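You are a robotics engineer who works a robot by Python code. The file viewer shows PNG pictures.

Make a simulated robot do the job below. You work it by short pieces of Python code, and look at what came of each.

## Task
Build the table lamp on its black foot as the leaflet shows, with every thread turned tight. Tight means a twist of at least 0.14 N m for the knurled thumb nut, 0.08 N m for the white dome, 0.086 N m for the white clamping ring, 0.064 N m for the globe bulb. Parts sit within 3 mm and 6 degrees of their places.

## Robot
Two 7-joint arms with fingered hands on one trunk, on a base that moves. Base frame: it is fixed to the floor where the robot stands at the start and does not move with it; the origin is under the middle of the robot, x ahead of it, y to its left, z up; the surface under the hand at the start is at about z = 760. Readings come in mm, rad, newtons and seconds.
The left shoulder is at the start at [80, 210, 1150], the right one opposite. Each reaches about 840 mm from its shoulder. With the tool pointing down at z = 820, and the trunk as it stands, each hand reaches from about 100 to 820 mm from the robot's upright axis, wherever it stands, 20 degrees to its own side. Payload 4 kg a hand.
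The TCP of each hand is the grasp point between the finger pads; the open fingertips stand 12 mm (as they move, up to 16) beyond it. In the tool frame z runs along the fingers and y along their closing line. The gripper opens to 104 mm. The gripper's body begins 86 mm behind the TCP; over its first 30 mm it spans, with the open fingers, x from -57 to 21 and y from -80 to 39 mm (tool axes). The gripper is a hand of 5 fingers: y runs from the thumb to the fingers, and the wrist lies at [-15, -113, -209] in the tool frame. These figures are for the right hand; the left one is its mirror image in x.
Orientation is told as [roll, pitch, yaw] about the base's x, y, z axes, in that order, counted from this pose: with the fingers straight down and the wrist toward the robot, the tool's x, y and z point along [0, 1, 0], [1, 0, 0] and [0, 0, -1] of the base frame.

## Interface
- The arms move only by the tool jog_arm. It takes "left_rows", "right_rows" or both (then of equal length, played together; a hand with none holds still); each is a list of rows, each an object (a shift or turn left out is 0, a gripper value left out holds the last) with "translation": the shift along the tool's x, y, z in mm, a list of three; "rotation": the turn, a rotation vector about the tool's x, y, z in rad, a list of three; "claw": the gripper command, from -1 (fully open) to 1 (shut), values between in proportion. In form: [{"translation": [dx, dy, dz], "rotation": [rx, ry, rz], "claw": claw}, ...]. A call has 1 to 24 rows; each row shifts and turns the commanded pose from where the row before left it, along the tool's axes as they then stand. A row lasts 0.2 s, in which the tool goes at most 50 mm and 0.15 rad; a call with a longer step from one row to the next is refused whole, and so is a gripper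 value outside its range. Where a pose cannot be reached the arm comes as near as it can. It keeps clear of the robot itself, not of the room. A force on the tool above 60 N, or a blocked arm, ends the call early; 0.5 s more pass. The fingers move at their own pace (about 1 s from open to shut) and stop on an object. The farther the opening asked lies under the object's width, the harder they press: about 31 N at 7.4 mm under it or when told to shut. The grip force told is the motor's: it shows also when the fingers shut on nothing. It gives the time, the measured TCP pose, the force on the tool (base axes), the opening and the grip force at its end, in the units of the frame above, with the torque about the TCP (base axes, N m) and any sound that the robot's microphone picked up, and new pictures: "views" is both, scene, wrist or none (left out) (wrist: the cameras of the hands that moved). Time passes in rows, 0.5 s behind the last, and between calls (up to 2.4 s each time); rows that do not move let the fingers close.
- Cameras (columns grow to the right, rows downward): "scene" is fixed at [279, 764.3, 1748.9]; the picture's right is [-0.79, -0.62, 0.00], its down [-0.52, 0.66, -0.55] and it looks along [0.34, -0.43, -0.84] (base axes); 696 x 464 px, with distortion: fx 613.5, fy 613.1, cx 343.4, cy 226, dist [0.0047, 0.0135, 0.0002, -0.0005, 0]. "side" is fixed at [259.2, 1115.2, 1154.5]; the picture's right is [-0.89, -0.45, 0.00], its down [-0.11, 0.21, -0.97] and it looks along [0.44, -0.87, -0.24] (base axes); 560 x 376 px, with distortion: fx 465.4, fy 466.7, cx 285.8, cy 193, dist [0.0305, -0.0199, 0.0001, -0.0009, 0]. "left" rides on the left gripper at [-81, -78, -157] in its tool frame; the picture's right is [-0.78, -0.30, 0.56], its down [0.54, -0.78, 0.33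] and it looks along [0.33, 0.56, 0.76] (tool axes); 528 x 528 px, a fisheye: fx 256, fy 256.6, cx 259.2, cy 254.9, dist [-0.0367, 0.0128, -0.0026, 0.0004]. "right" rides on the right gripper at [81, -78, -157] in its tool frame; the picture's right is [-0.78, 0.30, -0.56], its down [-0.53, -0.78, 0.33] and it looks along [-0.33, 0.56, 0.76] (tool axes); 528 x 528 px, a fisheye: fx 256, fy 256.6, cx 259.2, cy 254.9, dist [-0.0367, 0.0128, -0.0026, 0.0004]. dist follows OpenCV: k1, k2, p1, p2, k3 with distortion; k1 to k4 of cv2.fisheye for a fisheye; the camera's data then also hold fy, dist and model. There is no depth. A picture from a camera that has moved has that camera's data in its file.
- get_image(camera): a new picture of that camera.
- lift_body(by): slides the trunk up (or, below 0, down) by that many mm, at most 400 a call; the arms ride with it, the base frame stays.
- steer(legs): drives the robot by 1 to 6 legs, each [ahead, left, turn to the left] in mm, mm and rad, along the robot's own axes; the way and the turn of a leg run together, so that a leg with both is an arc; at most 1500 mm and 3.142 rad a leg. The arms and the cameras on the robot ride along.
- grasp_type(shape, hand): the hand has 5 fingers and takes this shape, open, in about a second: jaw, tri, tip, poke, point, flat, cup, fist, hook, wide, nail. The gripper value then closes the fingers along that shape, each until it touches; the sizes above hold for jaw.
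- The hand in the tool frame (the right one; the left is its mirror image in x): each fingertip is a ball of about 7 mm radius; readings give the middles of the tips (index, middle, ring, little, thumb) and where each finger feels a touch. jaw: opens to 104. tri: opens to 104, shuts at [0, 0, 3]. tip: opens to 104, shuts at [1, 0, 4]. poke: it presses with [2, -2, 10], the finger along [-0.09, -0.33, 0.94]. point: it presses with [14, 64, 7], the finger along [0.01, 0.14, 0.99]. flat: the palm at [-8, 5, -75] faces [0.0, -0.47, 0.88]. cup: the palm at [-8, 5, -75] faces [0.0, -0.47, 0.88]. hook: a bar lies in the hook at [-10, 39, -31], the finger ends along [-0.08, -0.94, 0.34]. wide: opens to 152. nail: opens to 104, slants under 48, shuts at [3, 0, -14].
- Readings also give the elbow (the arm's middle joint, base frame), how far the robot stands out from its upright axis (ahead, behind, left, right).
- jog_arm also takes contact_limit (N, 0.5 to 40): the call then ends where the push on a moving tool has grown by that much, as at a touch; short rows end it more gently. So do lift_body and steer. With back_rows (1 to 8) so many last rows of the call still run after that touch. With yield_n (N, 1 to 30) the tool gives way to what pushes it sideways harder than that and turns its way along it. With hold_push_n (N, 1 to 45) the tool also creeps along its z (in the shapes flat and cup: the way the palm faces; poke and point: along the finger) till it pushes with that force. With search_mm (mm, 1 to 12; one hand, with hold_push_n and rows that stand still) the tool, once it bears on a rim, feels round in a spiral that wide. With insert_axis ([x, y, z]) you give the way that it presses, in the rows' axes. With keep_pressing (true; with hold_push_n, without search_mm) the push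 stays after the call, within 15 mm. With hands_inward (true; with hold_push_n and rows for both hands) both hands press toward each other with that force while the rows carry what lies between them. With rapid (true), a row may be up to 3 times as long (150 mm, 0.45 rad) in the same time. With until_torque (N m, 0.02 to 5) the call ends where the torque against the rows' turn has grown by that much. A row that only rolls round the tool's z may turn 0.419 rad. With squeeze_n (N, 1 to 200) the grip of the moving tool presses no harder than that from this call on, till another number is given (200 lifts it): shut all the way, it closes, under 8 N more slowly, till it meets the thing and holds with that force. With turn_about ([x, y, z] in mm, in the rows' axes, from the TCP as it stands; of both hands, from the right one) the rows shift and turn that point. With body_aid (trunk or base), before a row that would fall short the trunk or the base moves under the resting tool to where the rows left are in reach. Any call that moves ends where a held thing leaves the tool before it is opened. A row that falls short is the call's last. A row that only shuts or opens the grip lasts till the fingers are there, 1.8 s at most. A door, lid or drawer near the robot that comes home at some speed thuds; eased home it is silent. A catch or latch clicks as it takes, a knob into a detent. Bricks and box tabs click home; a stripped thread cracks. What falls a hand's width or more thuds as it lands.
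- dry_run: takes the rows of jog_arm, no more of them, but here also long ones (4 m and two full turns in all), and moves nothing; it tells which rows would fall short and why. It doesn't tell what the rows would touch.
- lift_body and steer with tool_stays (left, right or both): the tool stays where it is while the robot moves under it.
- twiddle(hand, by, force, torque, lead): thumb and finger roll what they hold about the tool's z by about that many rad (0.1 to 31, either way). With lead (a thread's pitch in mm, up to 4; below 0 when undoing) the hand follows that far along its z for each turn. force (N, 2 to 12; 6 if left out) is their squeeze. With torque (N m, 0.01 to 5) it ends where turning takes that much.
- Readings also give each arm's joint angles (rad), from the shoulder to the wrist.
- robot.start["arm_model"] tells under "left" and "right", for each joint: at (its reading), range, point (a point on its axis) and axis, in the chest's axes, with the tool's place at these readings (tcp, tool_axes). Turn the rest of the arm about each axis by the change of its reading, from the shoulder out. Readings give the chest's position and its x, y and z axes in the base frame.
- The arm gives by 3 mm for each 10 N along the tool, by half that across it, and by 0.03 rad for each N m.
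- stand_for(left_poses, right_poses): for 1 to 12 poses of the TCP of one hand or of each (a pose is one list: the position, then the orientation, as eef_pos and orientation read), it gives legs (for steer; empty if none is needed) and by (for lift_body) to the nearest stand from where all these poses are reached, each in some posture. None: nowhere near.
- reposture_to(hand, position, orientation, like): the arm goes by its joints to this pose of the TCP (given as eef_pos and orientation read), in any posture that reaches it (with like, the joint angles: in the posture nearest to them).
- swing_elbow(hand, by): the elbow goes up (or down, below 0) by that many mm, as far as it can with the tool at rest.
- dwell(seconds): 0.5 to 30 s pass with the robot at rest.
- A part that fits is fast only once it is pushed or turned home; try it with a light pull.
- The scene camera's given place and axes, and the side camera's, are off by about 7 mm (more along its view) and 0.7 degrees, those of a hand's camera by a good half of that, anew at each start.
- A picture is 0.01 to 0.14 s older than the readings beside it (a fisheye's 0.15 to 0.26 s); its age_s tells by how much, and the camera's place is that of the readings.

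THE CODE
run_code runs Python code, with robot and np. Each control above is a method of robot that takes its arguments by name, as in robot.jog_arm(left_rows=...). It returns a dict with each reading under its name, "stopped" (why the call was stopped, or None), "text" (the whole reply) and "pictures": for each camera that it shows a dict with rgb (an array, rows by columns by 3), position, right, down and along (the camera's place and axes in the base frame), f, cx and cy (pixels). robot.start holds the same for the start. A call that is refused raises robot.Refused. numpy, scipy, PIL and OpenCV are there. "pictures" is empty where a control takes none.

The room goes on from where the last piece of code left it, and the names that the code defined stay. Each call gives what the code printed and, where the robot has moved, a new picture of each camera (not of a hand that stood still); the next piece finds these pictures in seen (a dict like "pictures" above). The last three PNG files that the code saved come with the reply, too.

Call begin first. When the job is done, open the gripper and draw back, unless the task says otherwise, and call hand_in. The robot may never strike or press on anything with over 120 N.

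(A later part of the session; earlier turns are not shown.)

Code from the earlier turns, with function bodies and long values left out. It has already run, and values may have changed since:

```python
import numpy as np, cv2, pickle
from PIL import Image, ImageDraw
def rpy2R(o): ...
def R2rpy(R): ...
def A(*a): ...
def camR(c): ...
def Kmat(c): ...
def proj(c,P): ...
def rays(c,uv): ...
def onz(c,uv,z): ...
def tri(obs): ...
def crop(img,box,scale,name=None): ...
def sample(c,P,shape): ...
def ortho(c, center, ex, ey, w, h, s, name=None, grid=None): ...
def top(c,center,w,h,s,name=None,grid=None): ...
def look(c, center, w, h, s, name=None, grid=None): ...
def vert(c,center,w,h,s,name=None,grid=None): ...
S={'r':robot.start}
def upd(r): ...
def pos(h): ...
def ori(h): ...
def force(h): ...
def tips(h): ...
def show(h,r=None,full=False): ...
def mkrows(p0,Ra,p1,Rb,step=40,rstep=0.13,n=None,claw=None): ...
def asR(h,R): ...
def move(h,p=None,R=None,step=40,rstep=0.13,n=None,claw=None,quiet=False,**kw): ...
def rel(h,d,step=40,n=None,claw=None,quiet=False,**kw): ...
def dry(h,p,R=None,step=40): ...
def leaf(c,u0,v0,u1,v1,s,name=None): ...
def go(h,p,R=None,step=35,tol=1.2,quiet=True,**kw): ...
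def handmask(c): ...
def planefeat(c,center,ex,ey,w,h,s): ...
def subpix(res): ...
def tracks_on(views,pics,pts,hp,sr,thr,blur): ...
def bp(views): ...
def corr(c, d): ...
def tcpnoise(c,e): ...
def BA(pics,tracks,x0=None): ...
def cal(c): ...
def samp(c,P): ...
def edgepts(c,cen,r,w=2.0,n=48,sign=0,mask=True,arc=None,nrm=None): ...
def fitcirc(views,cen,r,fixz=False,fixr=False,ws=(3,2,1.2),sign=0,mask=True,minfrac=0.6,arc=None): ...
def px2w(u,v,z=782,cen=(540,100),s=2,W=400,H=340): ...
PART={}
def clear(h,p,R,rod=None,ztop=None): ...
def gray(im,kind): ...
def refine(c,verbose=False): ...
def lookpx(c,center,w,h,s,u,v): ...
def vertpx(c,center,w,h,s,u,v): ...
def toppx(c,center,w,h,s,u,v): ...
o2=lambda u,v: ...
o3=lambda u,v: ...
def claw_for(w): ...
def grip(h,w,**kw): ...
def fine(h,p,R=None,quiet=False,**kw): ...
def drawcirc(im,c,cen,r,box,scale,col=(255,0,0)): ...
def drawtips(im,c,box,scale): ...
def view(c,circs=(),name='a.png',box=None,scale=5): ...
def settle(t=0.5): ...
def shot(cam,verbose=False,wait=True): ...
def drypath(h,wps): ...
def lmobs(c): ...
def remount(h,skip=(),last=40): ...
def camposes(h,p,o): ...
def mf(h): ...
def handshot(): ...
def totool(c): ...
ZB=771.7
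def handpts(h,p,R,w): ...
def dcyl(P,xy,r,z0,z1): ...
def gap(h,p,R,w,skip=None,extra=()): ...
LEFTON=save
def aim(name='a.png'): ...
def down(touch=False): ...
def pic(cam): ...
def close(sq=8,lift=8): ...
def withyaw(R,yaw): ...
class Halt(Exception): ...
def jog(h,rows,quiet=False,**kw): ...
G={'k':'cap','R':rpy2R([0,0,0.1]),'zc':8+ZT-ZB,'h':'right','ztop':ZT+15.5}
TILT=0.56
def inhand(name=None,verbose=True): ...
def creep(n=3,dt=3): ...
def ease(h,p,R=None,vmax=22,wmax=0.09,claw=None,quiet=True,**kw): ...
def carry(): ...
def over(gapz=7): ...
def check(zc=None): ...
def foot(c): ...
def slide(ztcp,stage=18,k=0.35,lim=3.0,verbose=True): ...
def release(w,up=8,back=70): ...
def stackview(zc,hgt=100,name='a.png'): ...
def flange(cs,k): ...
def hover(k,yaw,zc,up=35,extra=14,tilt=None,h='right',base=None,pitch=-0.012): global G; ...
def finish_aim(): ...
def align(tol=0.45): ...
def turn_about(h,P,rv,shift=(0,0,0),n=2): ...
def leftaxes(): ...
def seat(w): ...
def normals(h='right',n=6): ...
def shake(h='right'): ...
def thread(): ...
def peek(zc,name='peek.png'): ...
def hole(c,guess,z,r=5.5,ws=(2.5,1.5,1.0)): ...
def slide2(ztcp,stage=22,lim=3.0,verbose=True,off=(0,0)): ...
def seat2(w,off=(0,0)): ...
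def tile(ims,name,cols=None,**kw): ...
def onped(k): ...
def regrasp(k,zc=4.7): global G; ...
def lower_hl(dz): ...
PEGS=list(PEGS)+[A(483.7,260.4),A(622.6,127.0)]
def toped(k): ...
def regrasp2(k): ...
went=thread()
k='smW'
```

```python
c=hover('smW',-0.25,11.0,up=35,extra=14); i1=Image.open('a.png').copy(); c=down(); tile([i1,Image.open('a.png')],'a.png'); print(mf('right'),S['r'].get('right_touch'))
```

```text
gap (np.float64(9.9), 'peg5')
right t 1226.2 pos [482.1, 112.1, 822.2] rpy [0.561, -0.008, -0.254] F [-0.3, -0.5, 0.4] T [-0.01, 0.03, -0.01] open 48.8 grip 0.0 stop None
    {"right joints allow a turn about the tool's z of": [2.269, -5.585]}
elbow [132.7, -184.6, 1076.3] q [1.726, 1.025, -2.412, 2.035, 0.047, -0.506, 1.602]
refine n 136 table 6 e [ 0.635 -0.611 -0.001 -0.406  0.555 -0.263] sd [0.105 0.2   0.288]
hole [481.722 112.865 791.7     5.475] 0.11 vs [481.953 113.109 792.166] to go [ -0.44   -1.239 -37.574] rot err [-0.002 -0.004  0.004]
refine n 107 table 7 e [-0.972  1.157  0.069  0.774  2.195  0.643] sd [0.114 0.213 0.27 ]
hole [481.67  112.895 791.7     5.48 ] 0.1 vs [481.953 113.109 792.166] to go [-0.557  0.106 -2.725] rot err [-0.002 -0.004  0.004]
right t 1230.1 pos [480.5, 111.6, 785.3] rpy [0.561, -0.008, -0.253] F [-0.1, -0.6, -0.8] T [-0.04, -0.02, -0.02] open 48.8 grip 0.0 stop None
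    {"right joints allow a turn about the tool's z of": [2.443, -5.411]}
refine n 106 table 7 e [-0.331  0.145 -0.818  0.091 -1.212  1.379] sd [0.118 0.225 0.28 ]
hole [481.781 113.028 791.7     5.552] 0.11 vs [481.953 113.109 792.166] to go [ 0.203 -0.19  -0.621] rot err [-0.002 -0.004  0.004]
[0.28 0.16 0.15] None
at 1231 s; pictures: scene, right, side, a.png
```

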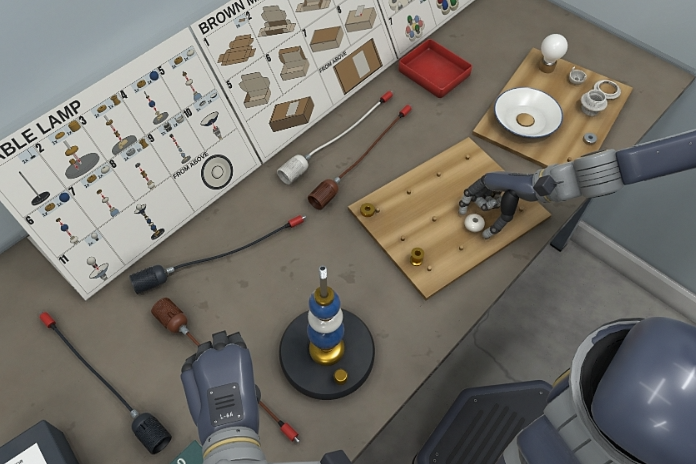

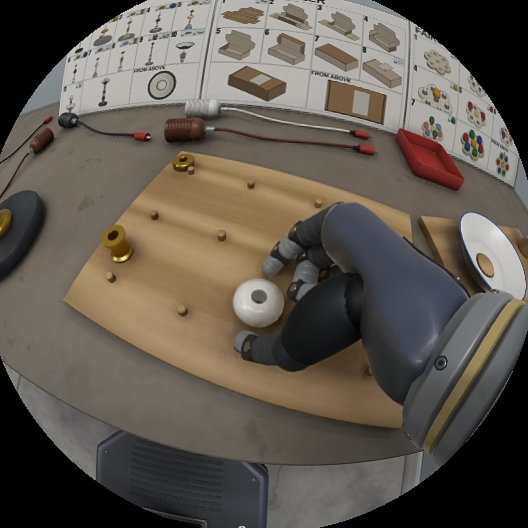

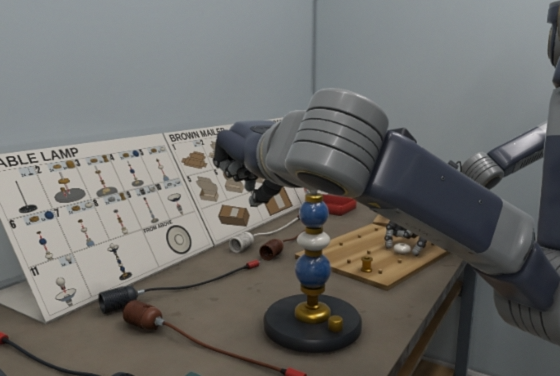

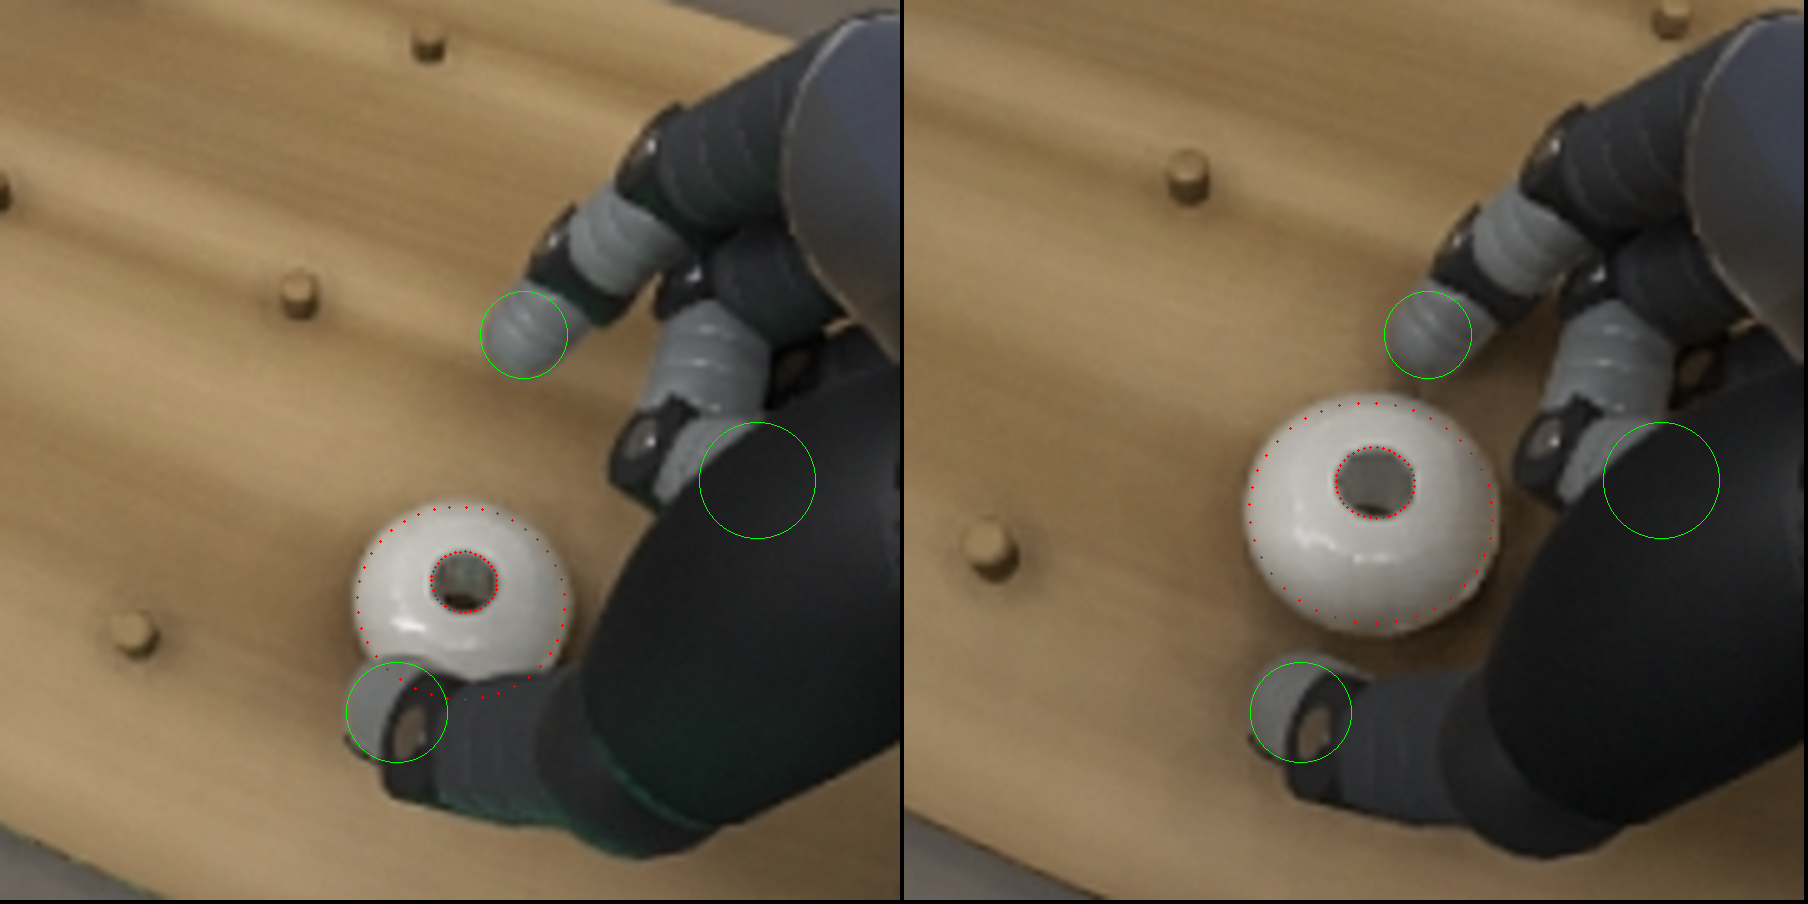

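```python
rel('right',[0.2,0,-0.9],n=2,quiet=True,contact_limit=2); aim()
close(sq=8,lift=5); normals(n=5); shake(); ims=creep(2,2)
```

```text
refine n 107 table 7 e [-0.018  1.117  0.928  1.041  0.66   0.898] sd [0.116 0.22  0.271]
hole [481.596 113.008 791.7     5.496] 0.09 vs [481.953 113.109 792.166] to go [-0.972  0.386  0.313] rot err [-0.002 -0.004  0.004]
right t 1233.8 pos [482.5, 109.5, 784.4] rpy [0.561, -0.008, -0.255] F [0.1, 0.5, 1.1] T [0.03, 0.03, 0.0] open 34.3 grip 3.6 stop None
    {'left_mean force': [-0.03, -0.3, -0.08], 'right_mean force': [-0.04, 0.06, 0.71], 'right_touch': [[0.3, 17.8, 3.3], None, None, None, [0.2, -21.6, 5.4]], "right joints allow a turn about the tool's z of": [2.443, -5.411]}
closed: hole local [ 4.964 -0.257 -5.197] [481.578 112.637 791.7     5.586] [-0.15 -0.04  0.5 ] 3.9
lifted [482.9 110.6 790.7] [-0.04  0.   -0.42] 34.3 3.8 [[0.6, 17.6, 3.1], None, None, None, [1.0, -19.6, 2.8]]
t 1236.9 in hand [ 4.964 -0.313 -5.198] r 5.54 e 0.1 world [482.089 112.298 797.317] tp [482.08  110.814 790.277] open 34.3 3.9
touch [[0.0, 18.1, 2.8], [0.3, -20.1, 3.2]] tips [[0.3, 23.3, 4.4], [0.4, -25.6, 2.7]] contact minus centre, height [ 1.16 -0.48]
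    [0.08, -0.18, -0.3] [[-0.7, 18.7, 2.8], None, None, None, [0.9, -20.6, 3.0]]
t 1243.8 in hand [ 4.919 -0.451 -5.227] r 5.56 e 0.1 world [481.9   111.842 797.02 ] tp [482.038 110.375 789.98 ] open 34.2 3.9
    [-0.18, 0.11, -0.42] [[0.0, 17.7, 2.9], None, None, None, [1.1, -20.1, 4.2]]
t 1246.3 in hand [ 4.929 -0.453 -5.221] r 5.55 e 0.11 world [481.949 111.892 796.929] tp [482.087 110.413 789.89 ] open 34.2 3.7
at 1246 s; pictures: scene, right, side, a.png
```

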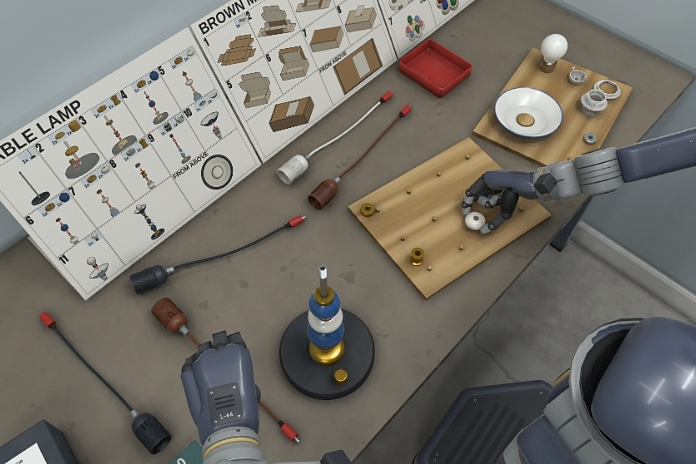

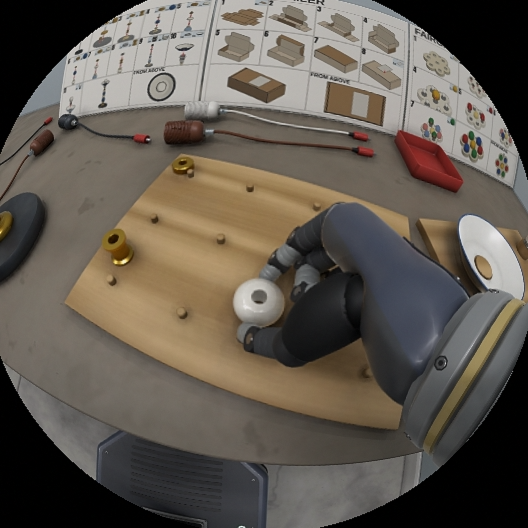

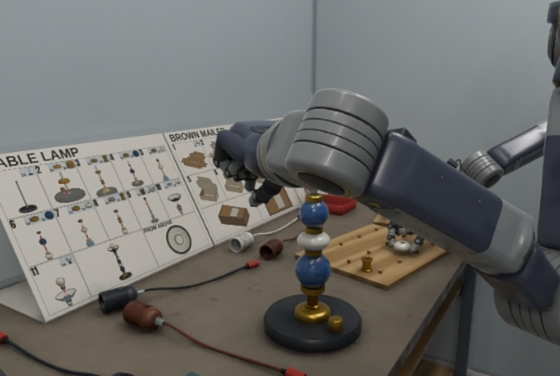

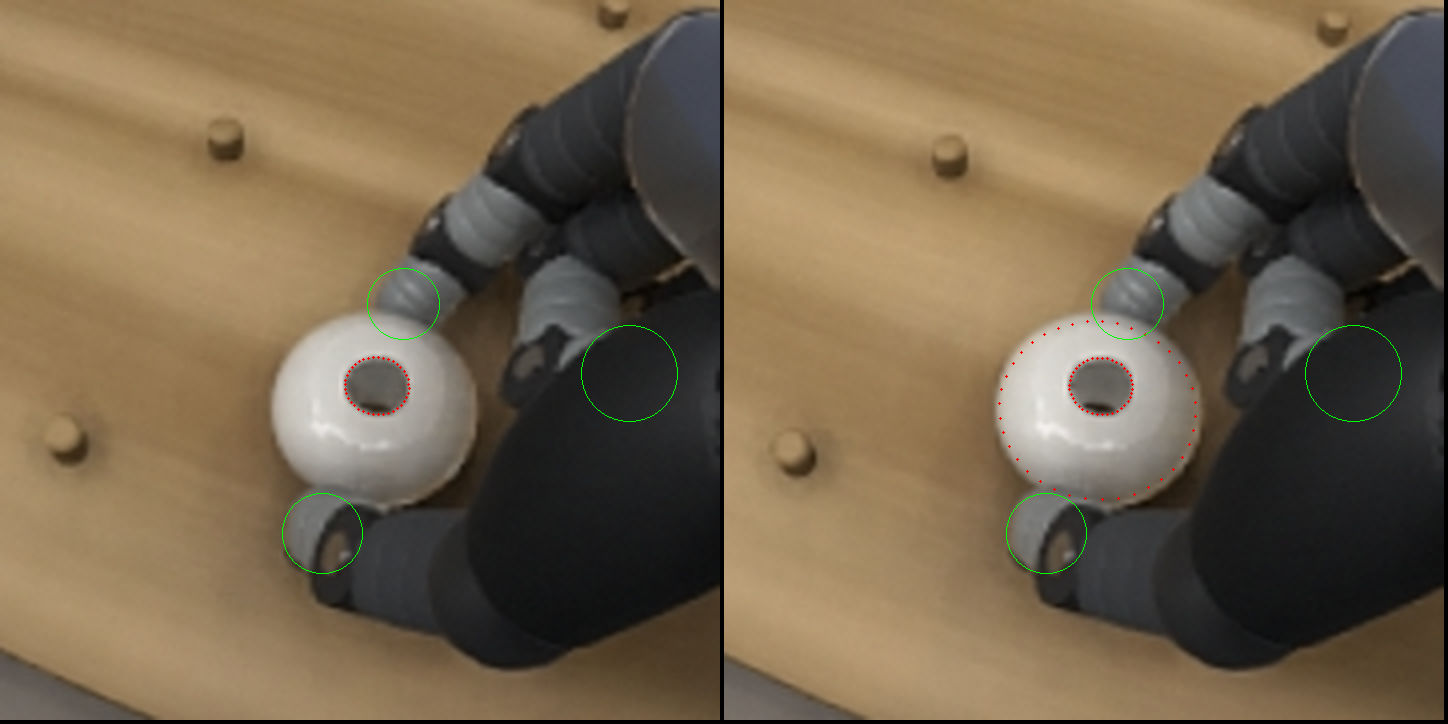

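```python
r=jog('right',[{'claw':1}]*3,squeeze_n=7); ims=creep(2,1.5); normals(n=3)
```

```text
right t 1246.9 pos [482.9, 110.2, 790.3] rpy [0.561, -0.008, -0.255] F [0.2, -0.9, -0.4] T [0.02, 0.0, 0.02] open 34.4 grip 3.4 stop None
    {'left_mean force': [-0.17, 0.16, 0.11], 'right_mean force': [-0.33, -0.15, -0.59], 'right_touch': [[0.1, 18.5, 3.5], None, None, None, [0.9, -19.5, 2.9]], "right joints allow a turn about the tool's z of": [2.443, -5.411]}
    [-0.09, -0.1, -0.33] [[-0.1, 17.9, 2.2], None, None, None, [1.3, -19.4, 3.0]]
t 1248.9 in hand [ 4.955 -0.383 -5.204] r 5.55 e 0.11 world [482.    111.899 796.953] tp [482.062 110.408 789.914] open 35.1 3.4
    [-0.3, 0.03, -0.3] [[0.4, 17.9, 3.0], None, None, None, [1.1, -20.3, 3.2]]
t 1250.9 in hand [ 4.96 -0.35 -5.2 ] r 5.54 e 0.11 world [482.044 111.917 796.913] tp [482.073 110.428 789.874] open 35.1 3.1
touch [[-0.1, 17.9, 2.9], [0.1, -20.0, 4.3]] tips [[0.3, 23.3, 4.4], [0.5, -26.0, 3.5]] contact minus centre, height [ 0.99 -0.86]
at 1252 s; pictures: scene, side
```

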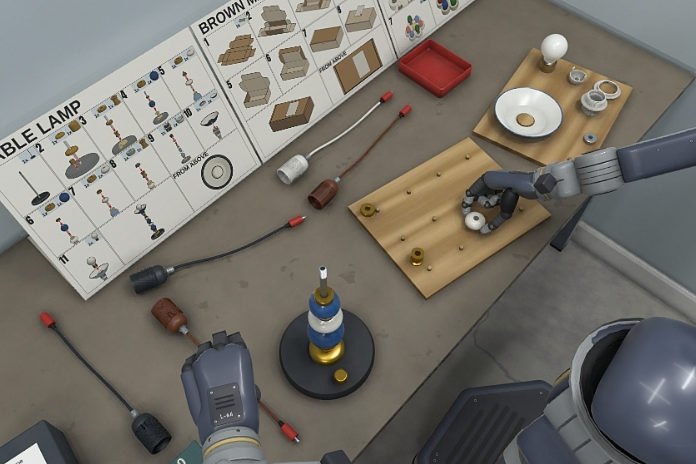

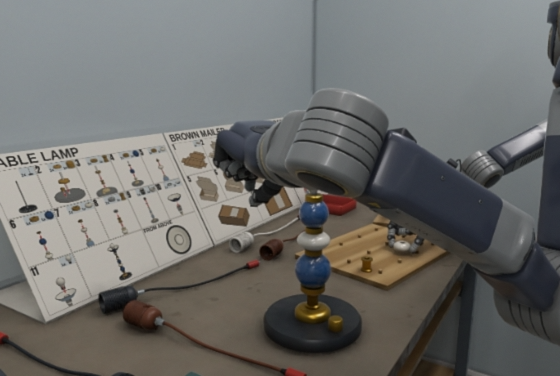

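```python
LEFTON.discard('smW'); p=pos('right'); R=withyaw(G['R'],0.2)
ease('right',[p[0],p[1],800],None,vmax=5)
ease('right',[506,180,803],R,vmax=12); ease('right',[506,180,819],None,vmax=6); G['R']=R; i0=inhand()
ZP=797.3
d=A(*PART['sp1'][:2],ZP+20+6)-G['hole']; ease('right',pos('right')+d,None,vmax=10); i1=inhand()
d=A(*PART['sp1'][:2],ZP+20+2)-G['hole']; rel('right',d,n=3,quiet=True); inhand()
d=A(*PART['sp1'][:2],ZP+20)-G['hole']; r=rel('right',[d[0],d[1],d[2]-1.0],step=0.5,contact_limit=1.0,quiet=True); i2=inhand(); print(mf('right'))
l=shot('left',wait=False)
tile([i1,i2,vert(l,A(*PART['sp1'][:2],ZP),60,70,9,grid=5)],'a.png');
```

```text
t 1257.9 in hand [ 4.891 -1.071 -5.256] r 5.55 e 0.1 world [503.981 180.197 824.79 ] tp [505.391 179.091 817.755] open 34.4 3.0
t 1260.9 in hand [ 4.511 -0.528 -5.485] r 5.47 e 0.09 world [524.283 242.805 823.725] tp [525.075 242.027 816.69 ] open 35.6 2.9
t 1262.5 in hand [ 5.    -0.287 -5.175] r 5.61 e 0.1 world [523.563 243.319 819.356] tp [524.231 241.928 812.322] open 34.3 3.1
right t 1264.3 pos [525.1, 241.2, 810.2] rpy [0.56, -0.012, 0.197] F [-0.4, -0.1, -0.3] T [0.0, 0.03, 0.02] open 33.6 grip 3.2 stop stopped in row 6 (right hand): the force on the tool changed by as much as was asked; the commanded pose now lies on the row's line, as far along as the tool got
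    {'right_touch': [[-0.1, 18.1, 2.2], None, None, None, [2.2, -19.9, 3.9]], "right joints allow a turn about the tool's z of": [2.618, -5.76], 'stopped in row 6 (right hand)': "the force on the tool changed by as much as was asked; the commanded pose now lies on the row's line, as far along as the tool got"}
t 1264.8 in hand [ 4.828 -0.607 -5.288] r 5.5 e 0.11 world [523.347 243.104 817.929] tp [524.285 241.977 810.894] open 33.6 2.4
[0.1  0.22 0.6 ]
at 1265 s; pictures: scene, right, side, a.png
```

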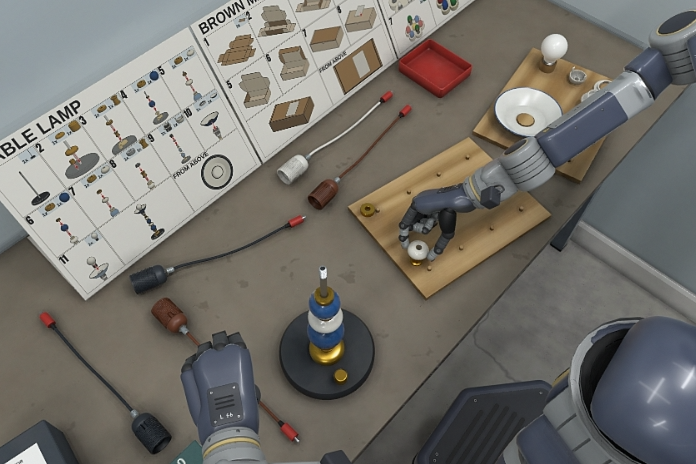

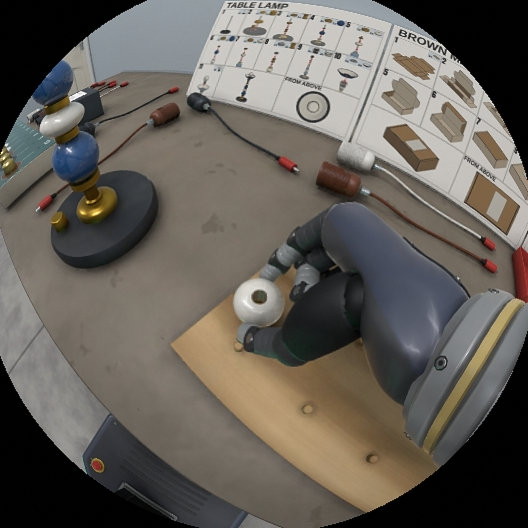

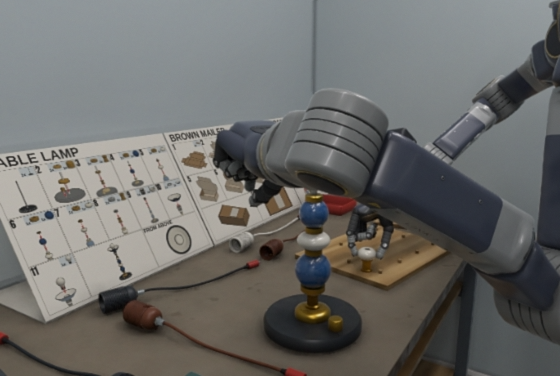

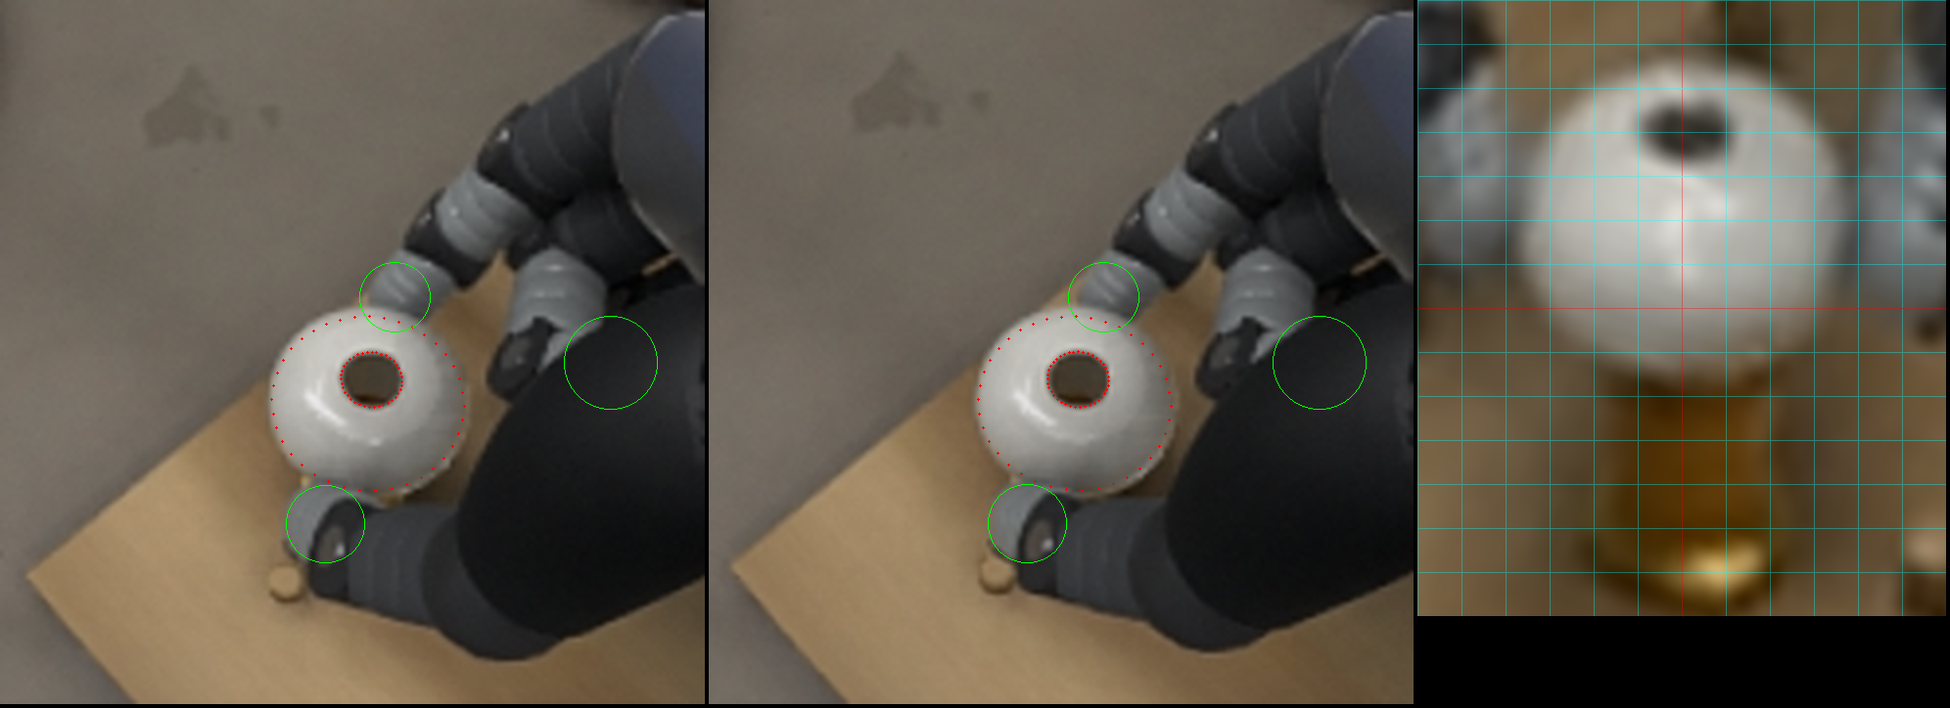

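```python
grip('right',50,quiet=True); PART['smW'][:2]=(523.4,243); G['ztop']=817.8; G['zc']=797.8+9.9-ZB; aim(); finish_aim()
close(sq=8,lift=5); normals(n=5); shake(); ims=creep(2,2)
```

```text
refine n 88 table 5 e [ 0.374  0.834  0.404 -0.025 -1.756  0.046] sd [0.137 0.237 0.315]
hole [523.876 243.123 817.8     5.446] 0.1 vs [523.4   243.    792.166] to go [-0.161 -0.57  -0.291] rot err [0.001 0.002 0.005]
refine n 91 table 6 e [-0.128 -0.236 -0.637 -1.989  0.601 -0.04 ] sd [0.137 0.236 0.316]
hole [523.947 243.097 817.8     5.521] 0.09 vs [523.4   243.    792.166] to go [0.634 0.493 0.022] rot err [0.001 0.002 0.005]
right t 1269.9 pos [525.3, 241.3, 810.4] rpy [0.559, -0.014, 0.193] F [-0.2, 0.9, 0.8] T [0.03, 0.02, 0.02] open 32.2 grip 8.7 stop None
    {'left_mean force': [0.04, 0.04, 0.18], 'right_mean force': [0.19, 0.17, -0.01], 'right_touch': [[0.4, 18.5, 2.9], None, None, None, [1.6, -18.9, 2.1]], "right joints allow a turn about the tool's z of": [2.618, -5.76]}
closed: hole local [ 5.421  0.595 -5.676] [523.835 242.612 817.8     5.49 ] [ 0.18  0.11 -0.03] 8.0
lifted [524.8 241.1 815. ] [-0.3  -0.19 -0.5 ] 32.2 7.5 [[-0.4, 18.4, 1.7], None, None, None, [1.2, -18.5, 1.7]]
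t 1273.2 in hand [ 5.436  0.589 -5.666] r 5.49 e 0.1 world [523.894 243.1   822.758] tp [523.732 241.432 815.064] open 32.2 8.3
touch [[-0.1, 18.2, 1.9], [1.1, -19.2, 1.6]] tips [[-0.9, 23.0, 4.2], [-0.4, -24.9, 2.8]] contact minus centre, height [2.29 1.88]
    [-0.12, 0.23, -0.36] [[1.0, 18.2, 1.9], None, None, None, [0.7, -18.1, 1.9]]
t 1279.8 in hand [ 5.27   0.114 -5.778] r 5.47 e 0.09 world [523.556 242.706 822.369] tp [523.822 241.326 814.675] open 31.7 7.6
    [0.01, -0.24, -0.36] [[-0.2, 18.2, 2.1], None, None, None, [1.3, -19.4, 2.0]]
t 1282.3 in hand [ 5.385  0.442 -5.701] r 5.51 e 0.1 world [523.862 242.909 822.346] tp [523.833 241.329 814.653] open 32.4 8.7
at 1282 s; pictures: scene, right, side, a.png
```

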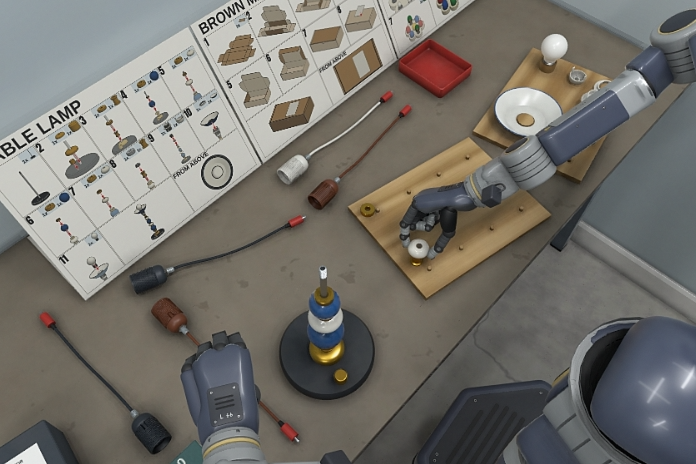

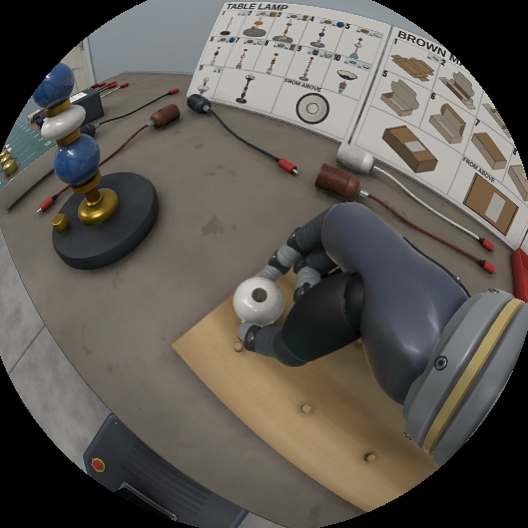

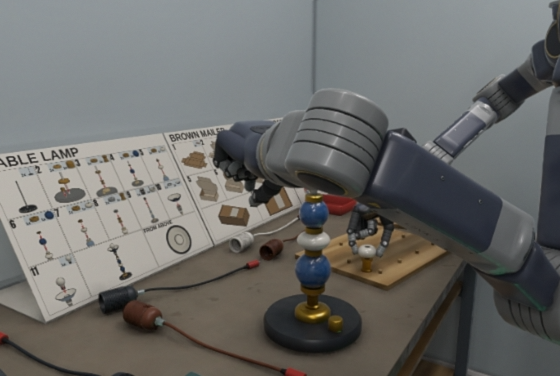

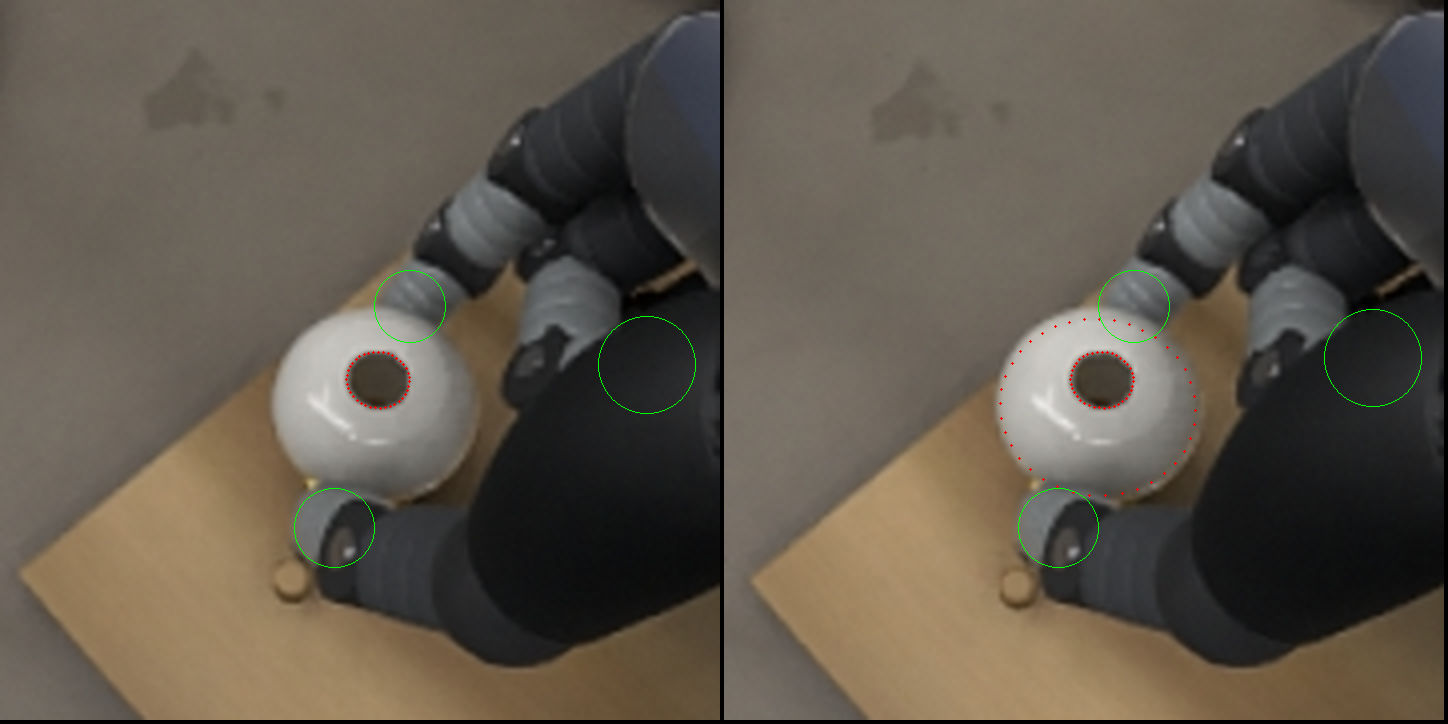

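```python
ZP=796.6; carry(); d=over(6); align()
```

```text
t 1287.7 in hand [ 5.288  0.427 -5.761] r 5.54 e 0.1 world [588.328 351.535 897.262] tp [588.679 350.061 889.579] open 32.4 7.7
t 1293.8 in hand [ 5.812  0.639 -5.43 ] r 5.47 e 0.1 world [ 572.075  391.417 1118.799] tp [ 572.455  389.333 1111.106] open 29.9 7.8
[452.5, -23.9, 1132.1]
right t 1298.1 pos [539.8, 477.8, 1073.0] rpy [0.568, -0.007, 0.443] F [-0.9, -1.0, 0.5] T [0.01, -0.02, 0.01] open 29.9 grip 8.1 stop None
    {'right_touch': [[-0.2, 17.9, 2.4], None, None, None, [1.2, -18.6, 1.8]], "right joints allow a turn about the tool's z of": [2.269, -2.618]}
[467.7, 40.3, 1120.6]
t 1298.6 in hand [ 5.836  0.684 -5.411] r 5.49 e 0.1 world [ 540.009  479.319 1081.161] tp [ 540.307  477.227 1073.458] open 29.9 8.2
rod - bore [ -0.409  -0.319 -24.661]
grid centre z 1060
foot [540.    479.069 778.5    79.497] d [-0.284 -0.435]
t 1299.6 in hand [ 5.824  0.672 -5.419] r 5.5 e 0.09 world [ 540.198  478.245 1081.466] tp [ 540.503  476.172 1073.762] open 29.9 8.1
rod - bore [ -0.598   0.755 -24.966]
grid centre z 1060
foot [540.228 478.995 778.5    79.674] d [-0.36   0.603]
t 1300.7 in hand [ 5.831  0.677 -5.414] r 5.49 e 0.09 world [ 540.231  479.082 1081.618] tp [ 540.52   476.998 1073.915] open 29.0 8.1
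rod - bore [ -0.631  -0.082 -25.118]
grid centre z 1060
foot [540.066 479.344 778.5    80.015] d [-0.473 -0.06 ]
t 1301.7 in hand [ 5.634  0.678 -5.539] r 5.5 e 0.09 world [ 540.19   478.818 1081.711] tp [ 540.378  476.945 1074.007] open 30.5 8.0
rod - bore [ -0.59    0.182 -25.211]
grid centre z 1060
at 1302 s; pictures: scene, right, side, b.png, a.png
```

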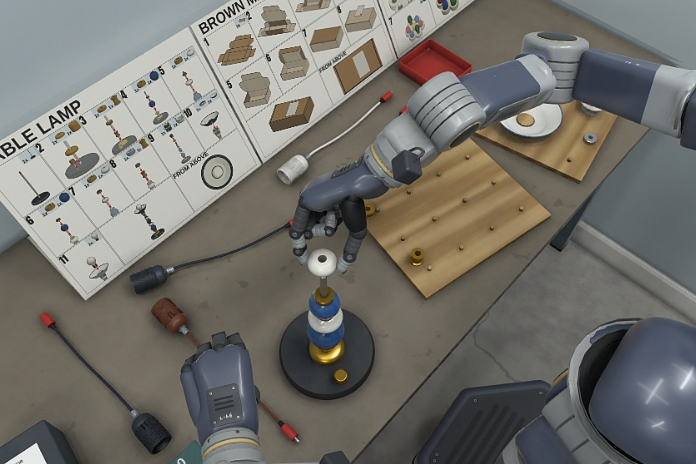

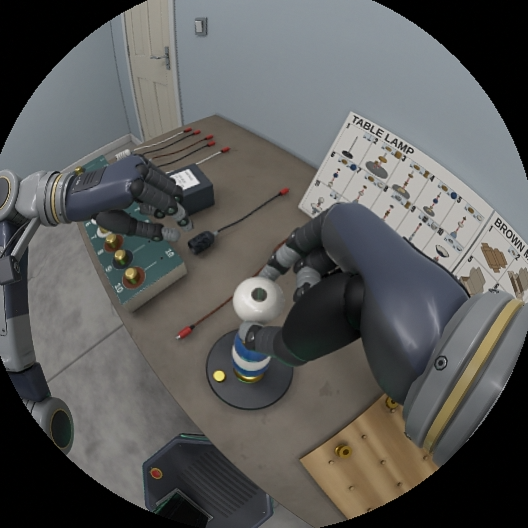

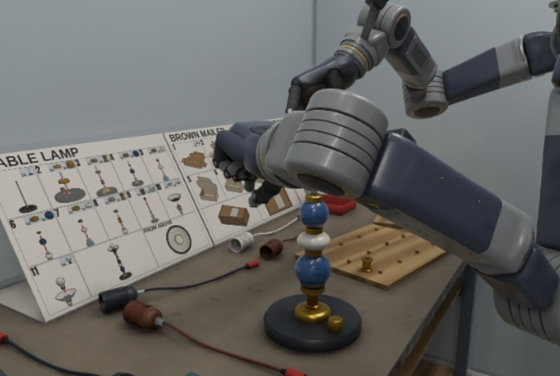

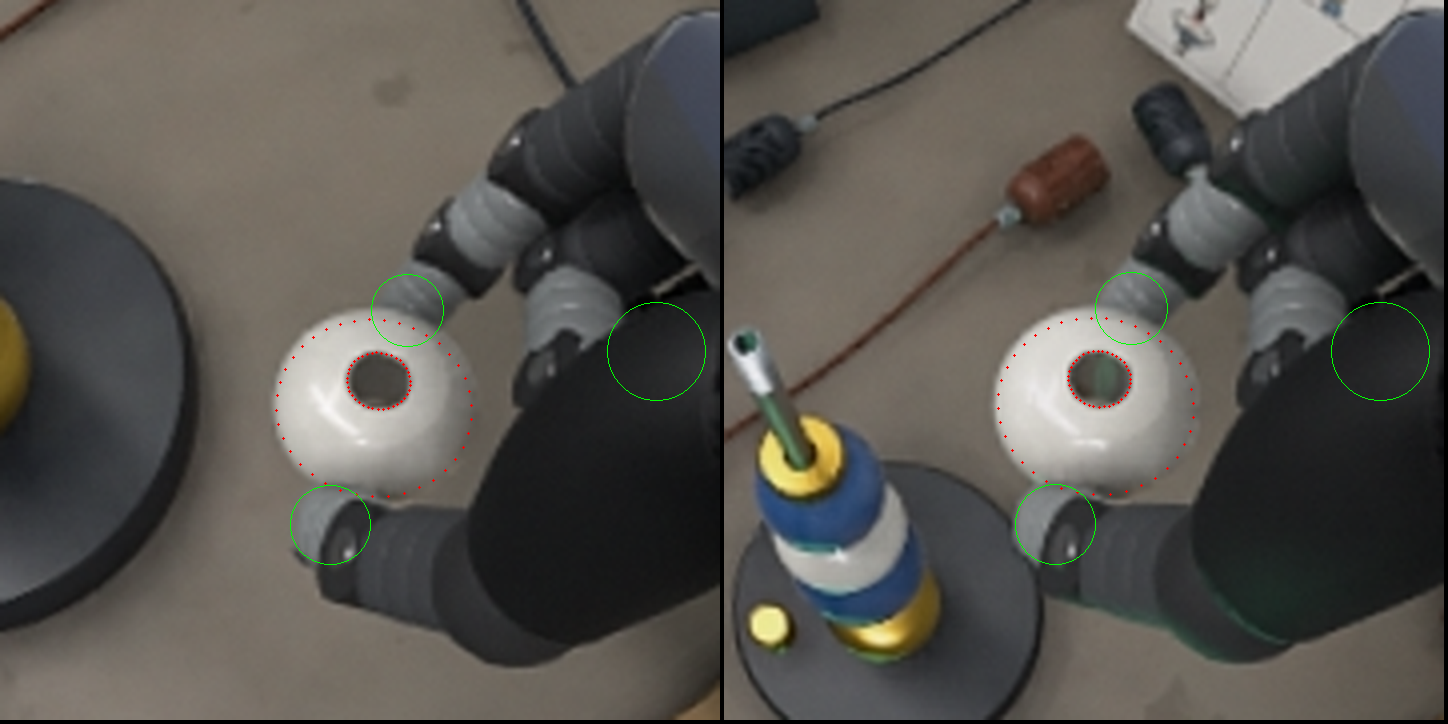

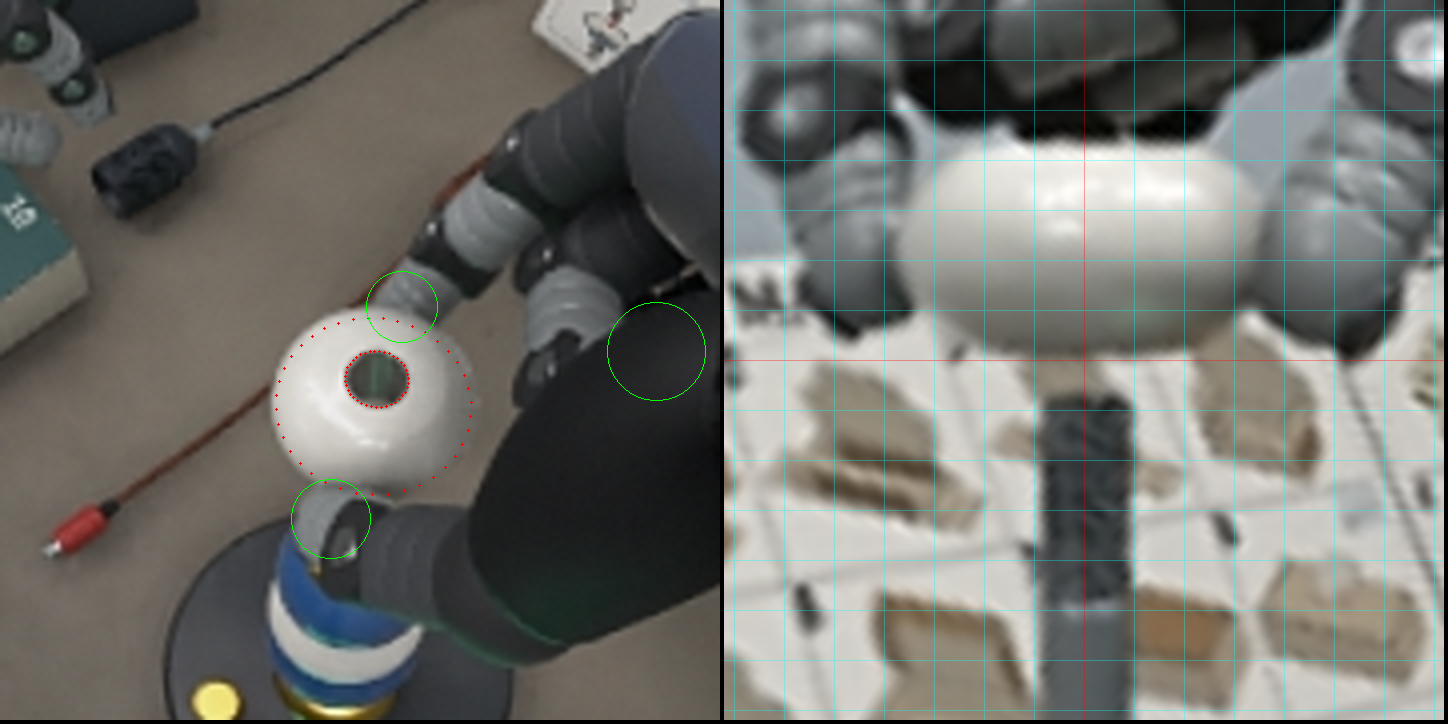

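```python
rel('right',[-0.55,0,-0.3],n=1,quiet=True); went=thread()
G['cl']=G['loc']+G['c']['tR'].T@A(0,0,-10); print(G['cl'])
if went>10: ok=seat2(54)
else: peek(1060)
```

```text
right t 1304.6 pos [538.7, 477.2, 1067.9] rpy [0.568, -0.007, 0.443] F [1.4, -0.5, 0.5] T [-0.01, -0.05, 0.01] open 30.5 grip 8.1 stop stopped in row 9 (right hand): the force on the tool changed by as much as was asked; the commanded pose now lies on the row's line, as far along as the tool got
    {'right_touch': [[0.6, 17.8, 1.8], None, None, None, [2.4, -18.2, 2.6]], "right joints allow a turn about the tool's z of": [2.269, -2.618], 'stopped in row 9 (right hand)': "the force on the tool changed by as much as was asked; the commanded pose now lies on the row's line, as far along as the tool got"}
in by -0.5 [1.37 0.14 0.33]
in by 17.7 [ 0.64 -0.05  0.06]
[0.259 0.618 2.893]
[ 540.113  477.551 1050.157] err [-0.328 -0.424] -> 1047.3 [ 0.28  0.22 -0.93] stop  29.9 8.1
[ 540.206  476.917 1046.424] err [-0.422  0.21 ] -> 1024.9 [-0.28 -0.6  -0.07]   30.1 8.5
[ 540.872  478.299 1024.689] err [-1.089 -1.171] -> 1003.2 [1.35 0.56 0.3 ]   29.8 7.7
[ 540.08   476.839 1003.546] err [-0.295  0.289] -> 997.9 [-0.15  0.   -0.3 ]   29.8 8.2
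right t 1323.8 pos [539.9, 478.8, 993.7] rpy [0.568, -0.007, 0.443] F [-0.2, 0.0, 0.2] T [-0.01, 0.03, -0.01] open 30.1 grip 7.4 stop stopped in row 8 (right hand): the force on the tool changed by as much as was asked; the commanded pose now lies on the row's line, as far along as the tool got
    {'right_touch': [[0.0, 17.9, 3.5], None, None, None, [1.7, -18.5, 2.6]], "right joints allow a turn about the tool's z of": [2.443, -2.443], 'stopped in row 8 (right hand)': "the force on the tool changed by as much as was asked; the commanded pose now lies on the row's line, as far along as the tool got"}
seat 994.0965547212742 [540.962 477.704 992.814] [-0.23 -0.26  0.22]
right t 1326.6 pos [539.8, 478.9, 993.8] rpy [0.568, -0.007, 0.443] F [-1.2, 0.6, 0.4] T [0.01, 0.03, 0.0] open 55.7 grip 0.1 stop None
    {'left_mean force': [-0.1, -0.12, -0.29], 'right_mean force': [-0.18, -0.01, -0.02], "right joints allow a turn about the tool's z of": [2.443, -2.443]}
at 1331 s; pictures: scene, right, side, a.png
```

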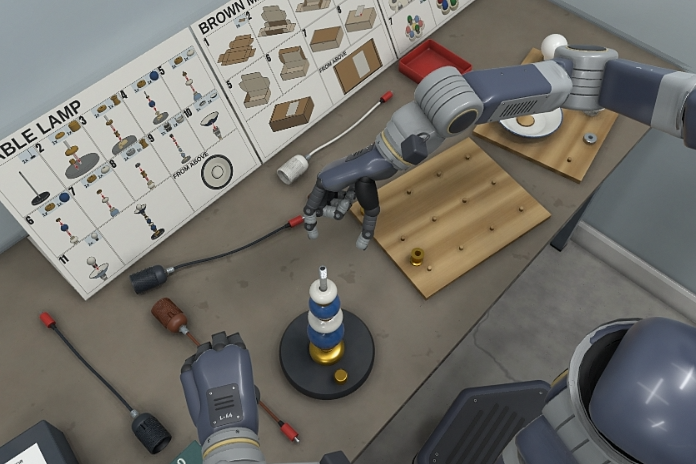

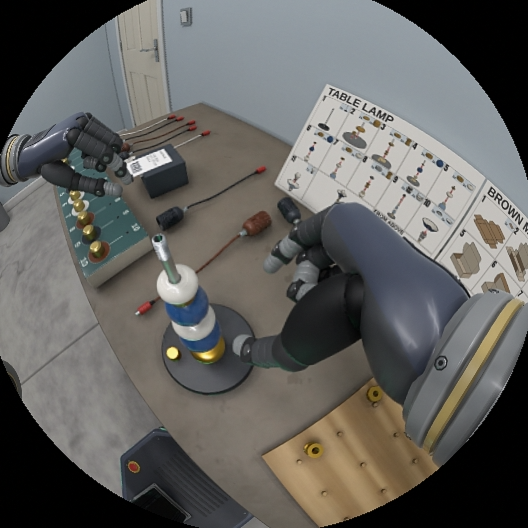

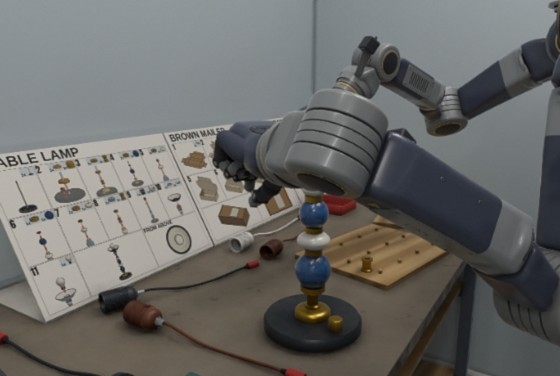

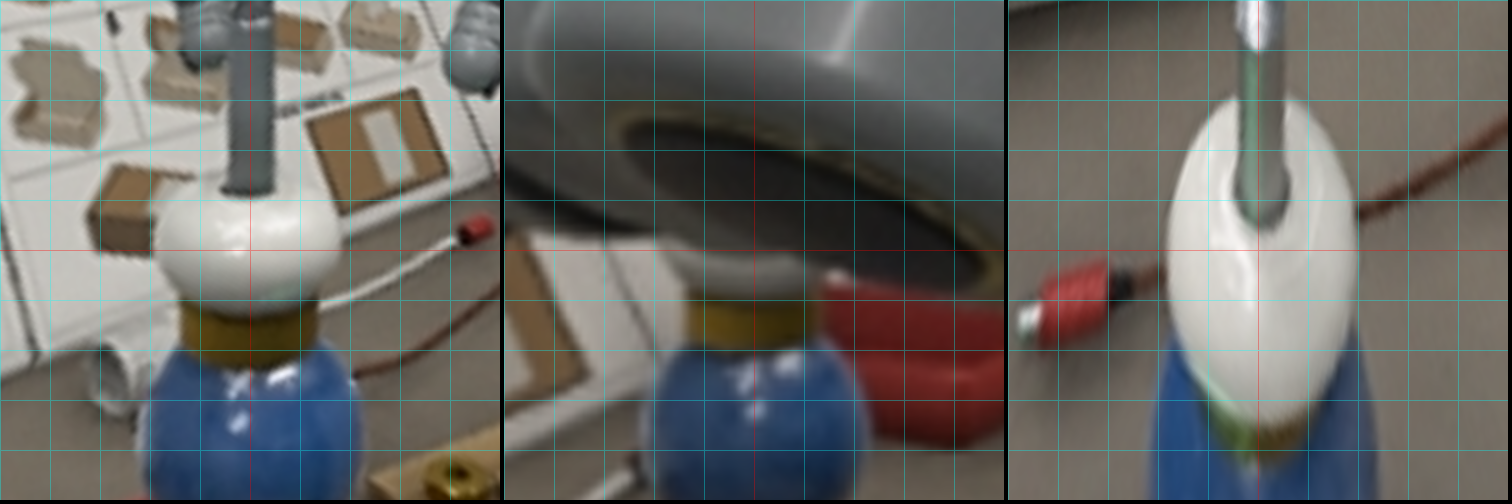

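```python
STACK=1001.9
c=hover('dA',-0.25,8.0,up=35,extra=12,tilt=0.0)
```

```text
gap (np.float64(10.7), 'peg0')
right t 1335.4 pos [659.1, 212.6, 817.9] rpy [-0.001, -0.014, -0.255] F [0.1, 0.0, -0.8] T [0.0, -0.01, 0.01] open 39.2 grip 0.0 stop None
    {"right joints allow a turn about the tool's z of": [1.745, -1.047]}
elbow [402.3, -39.8, 1050.5] q [0.417, 0.965, -1.607, 1.408, 0.314, -1.311, 1.429]
refine n 100 table 3 e [ 0.618 -0.298  0.718  1.122 -0.439 -0.406] sd [0.086 0.083 0.233]
hole [658.162 213.208 781.7     5.401] 0.15 vs [658.233 213.062 781.653] to go [ -0.067  -0.759 -34.103] rot err [0.003 0.002 0.005]
at 1336 s; pictures: scene, right, side, a.png
```

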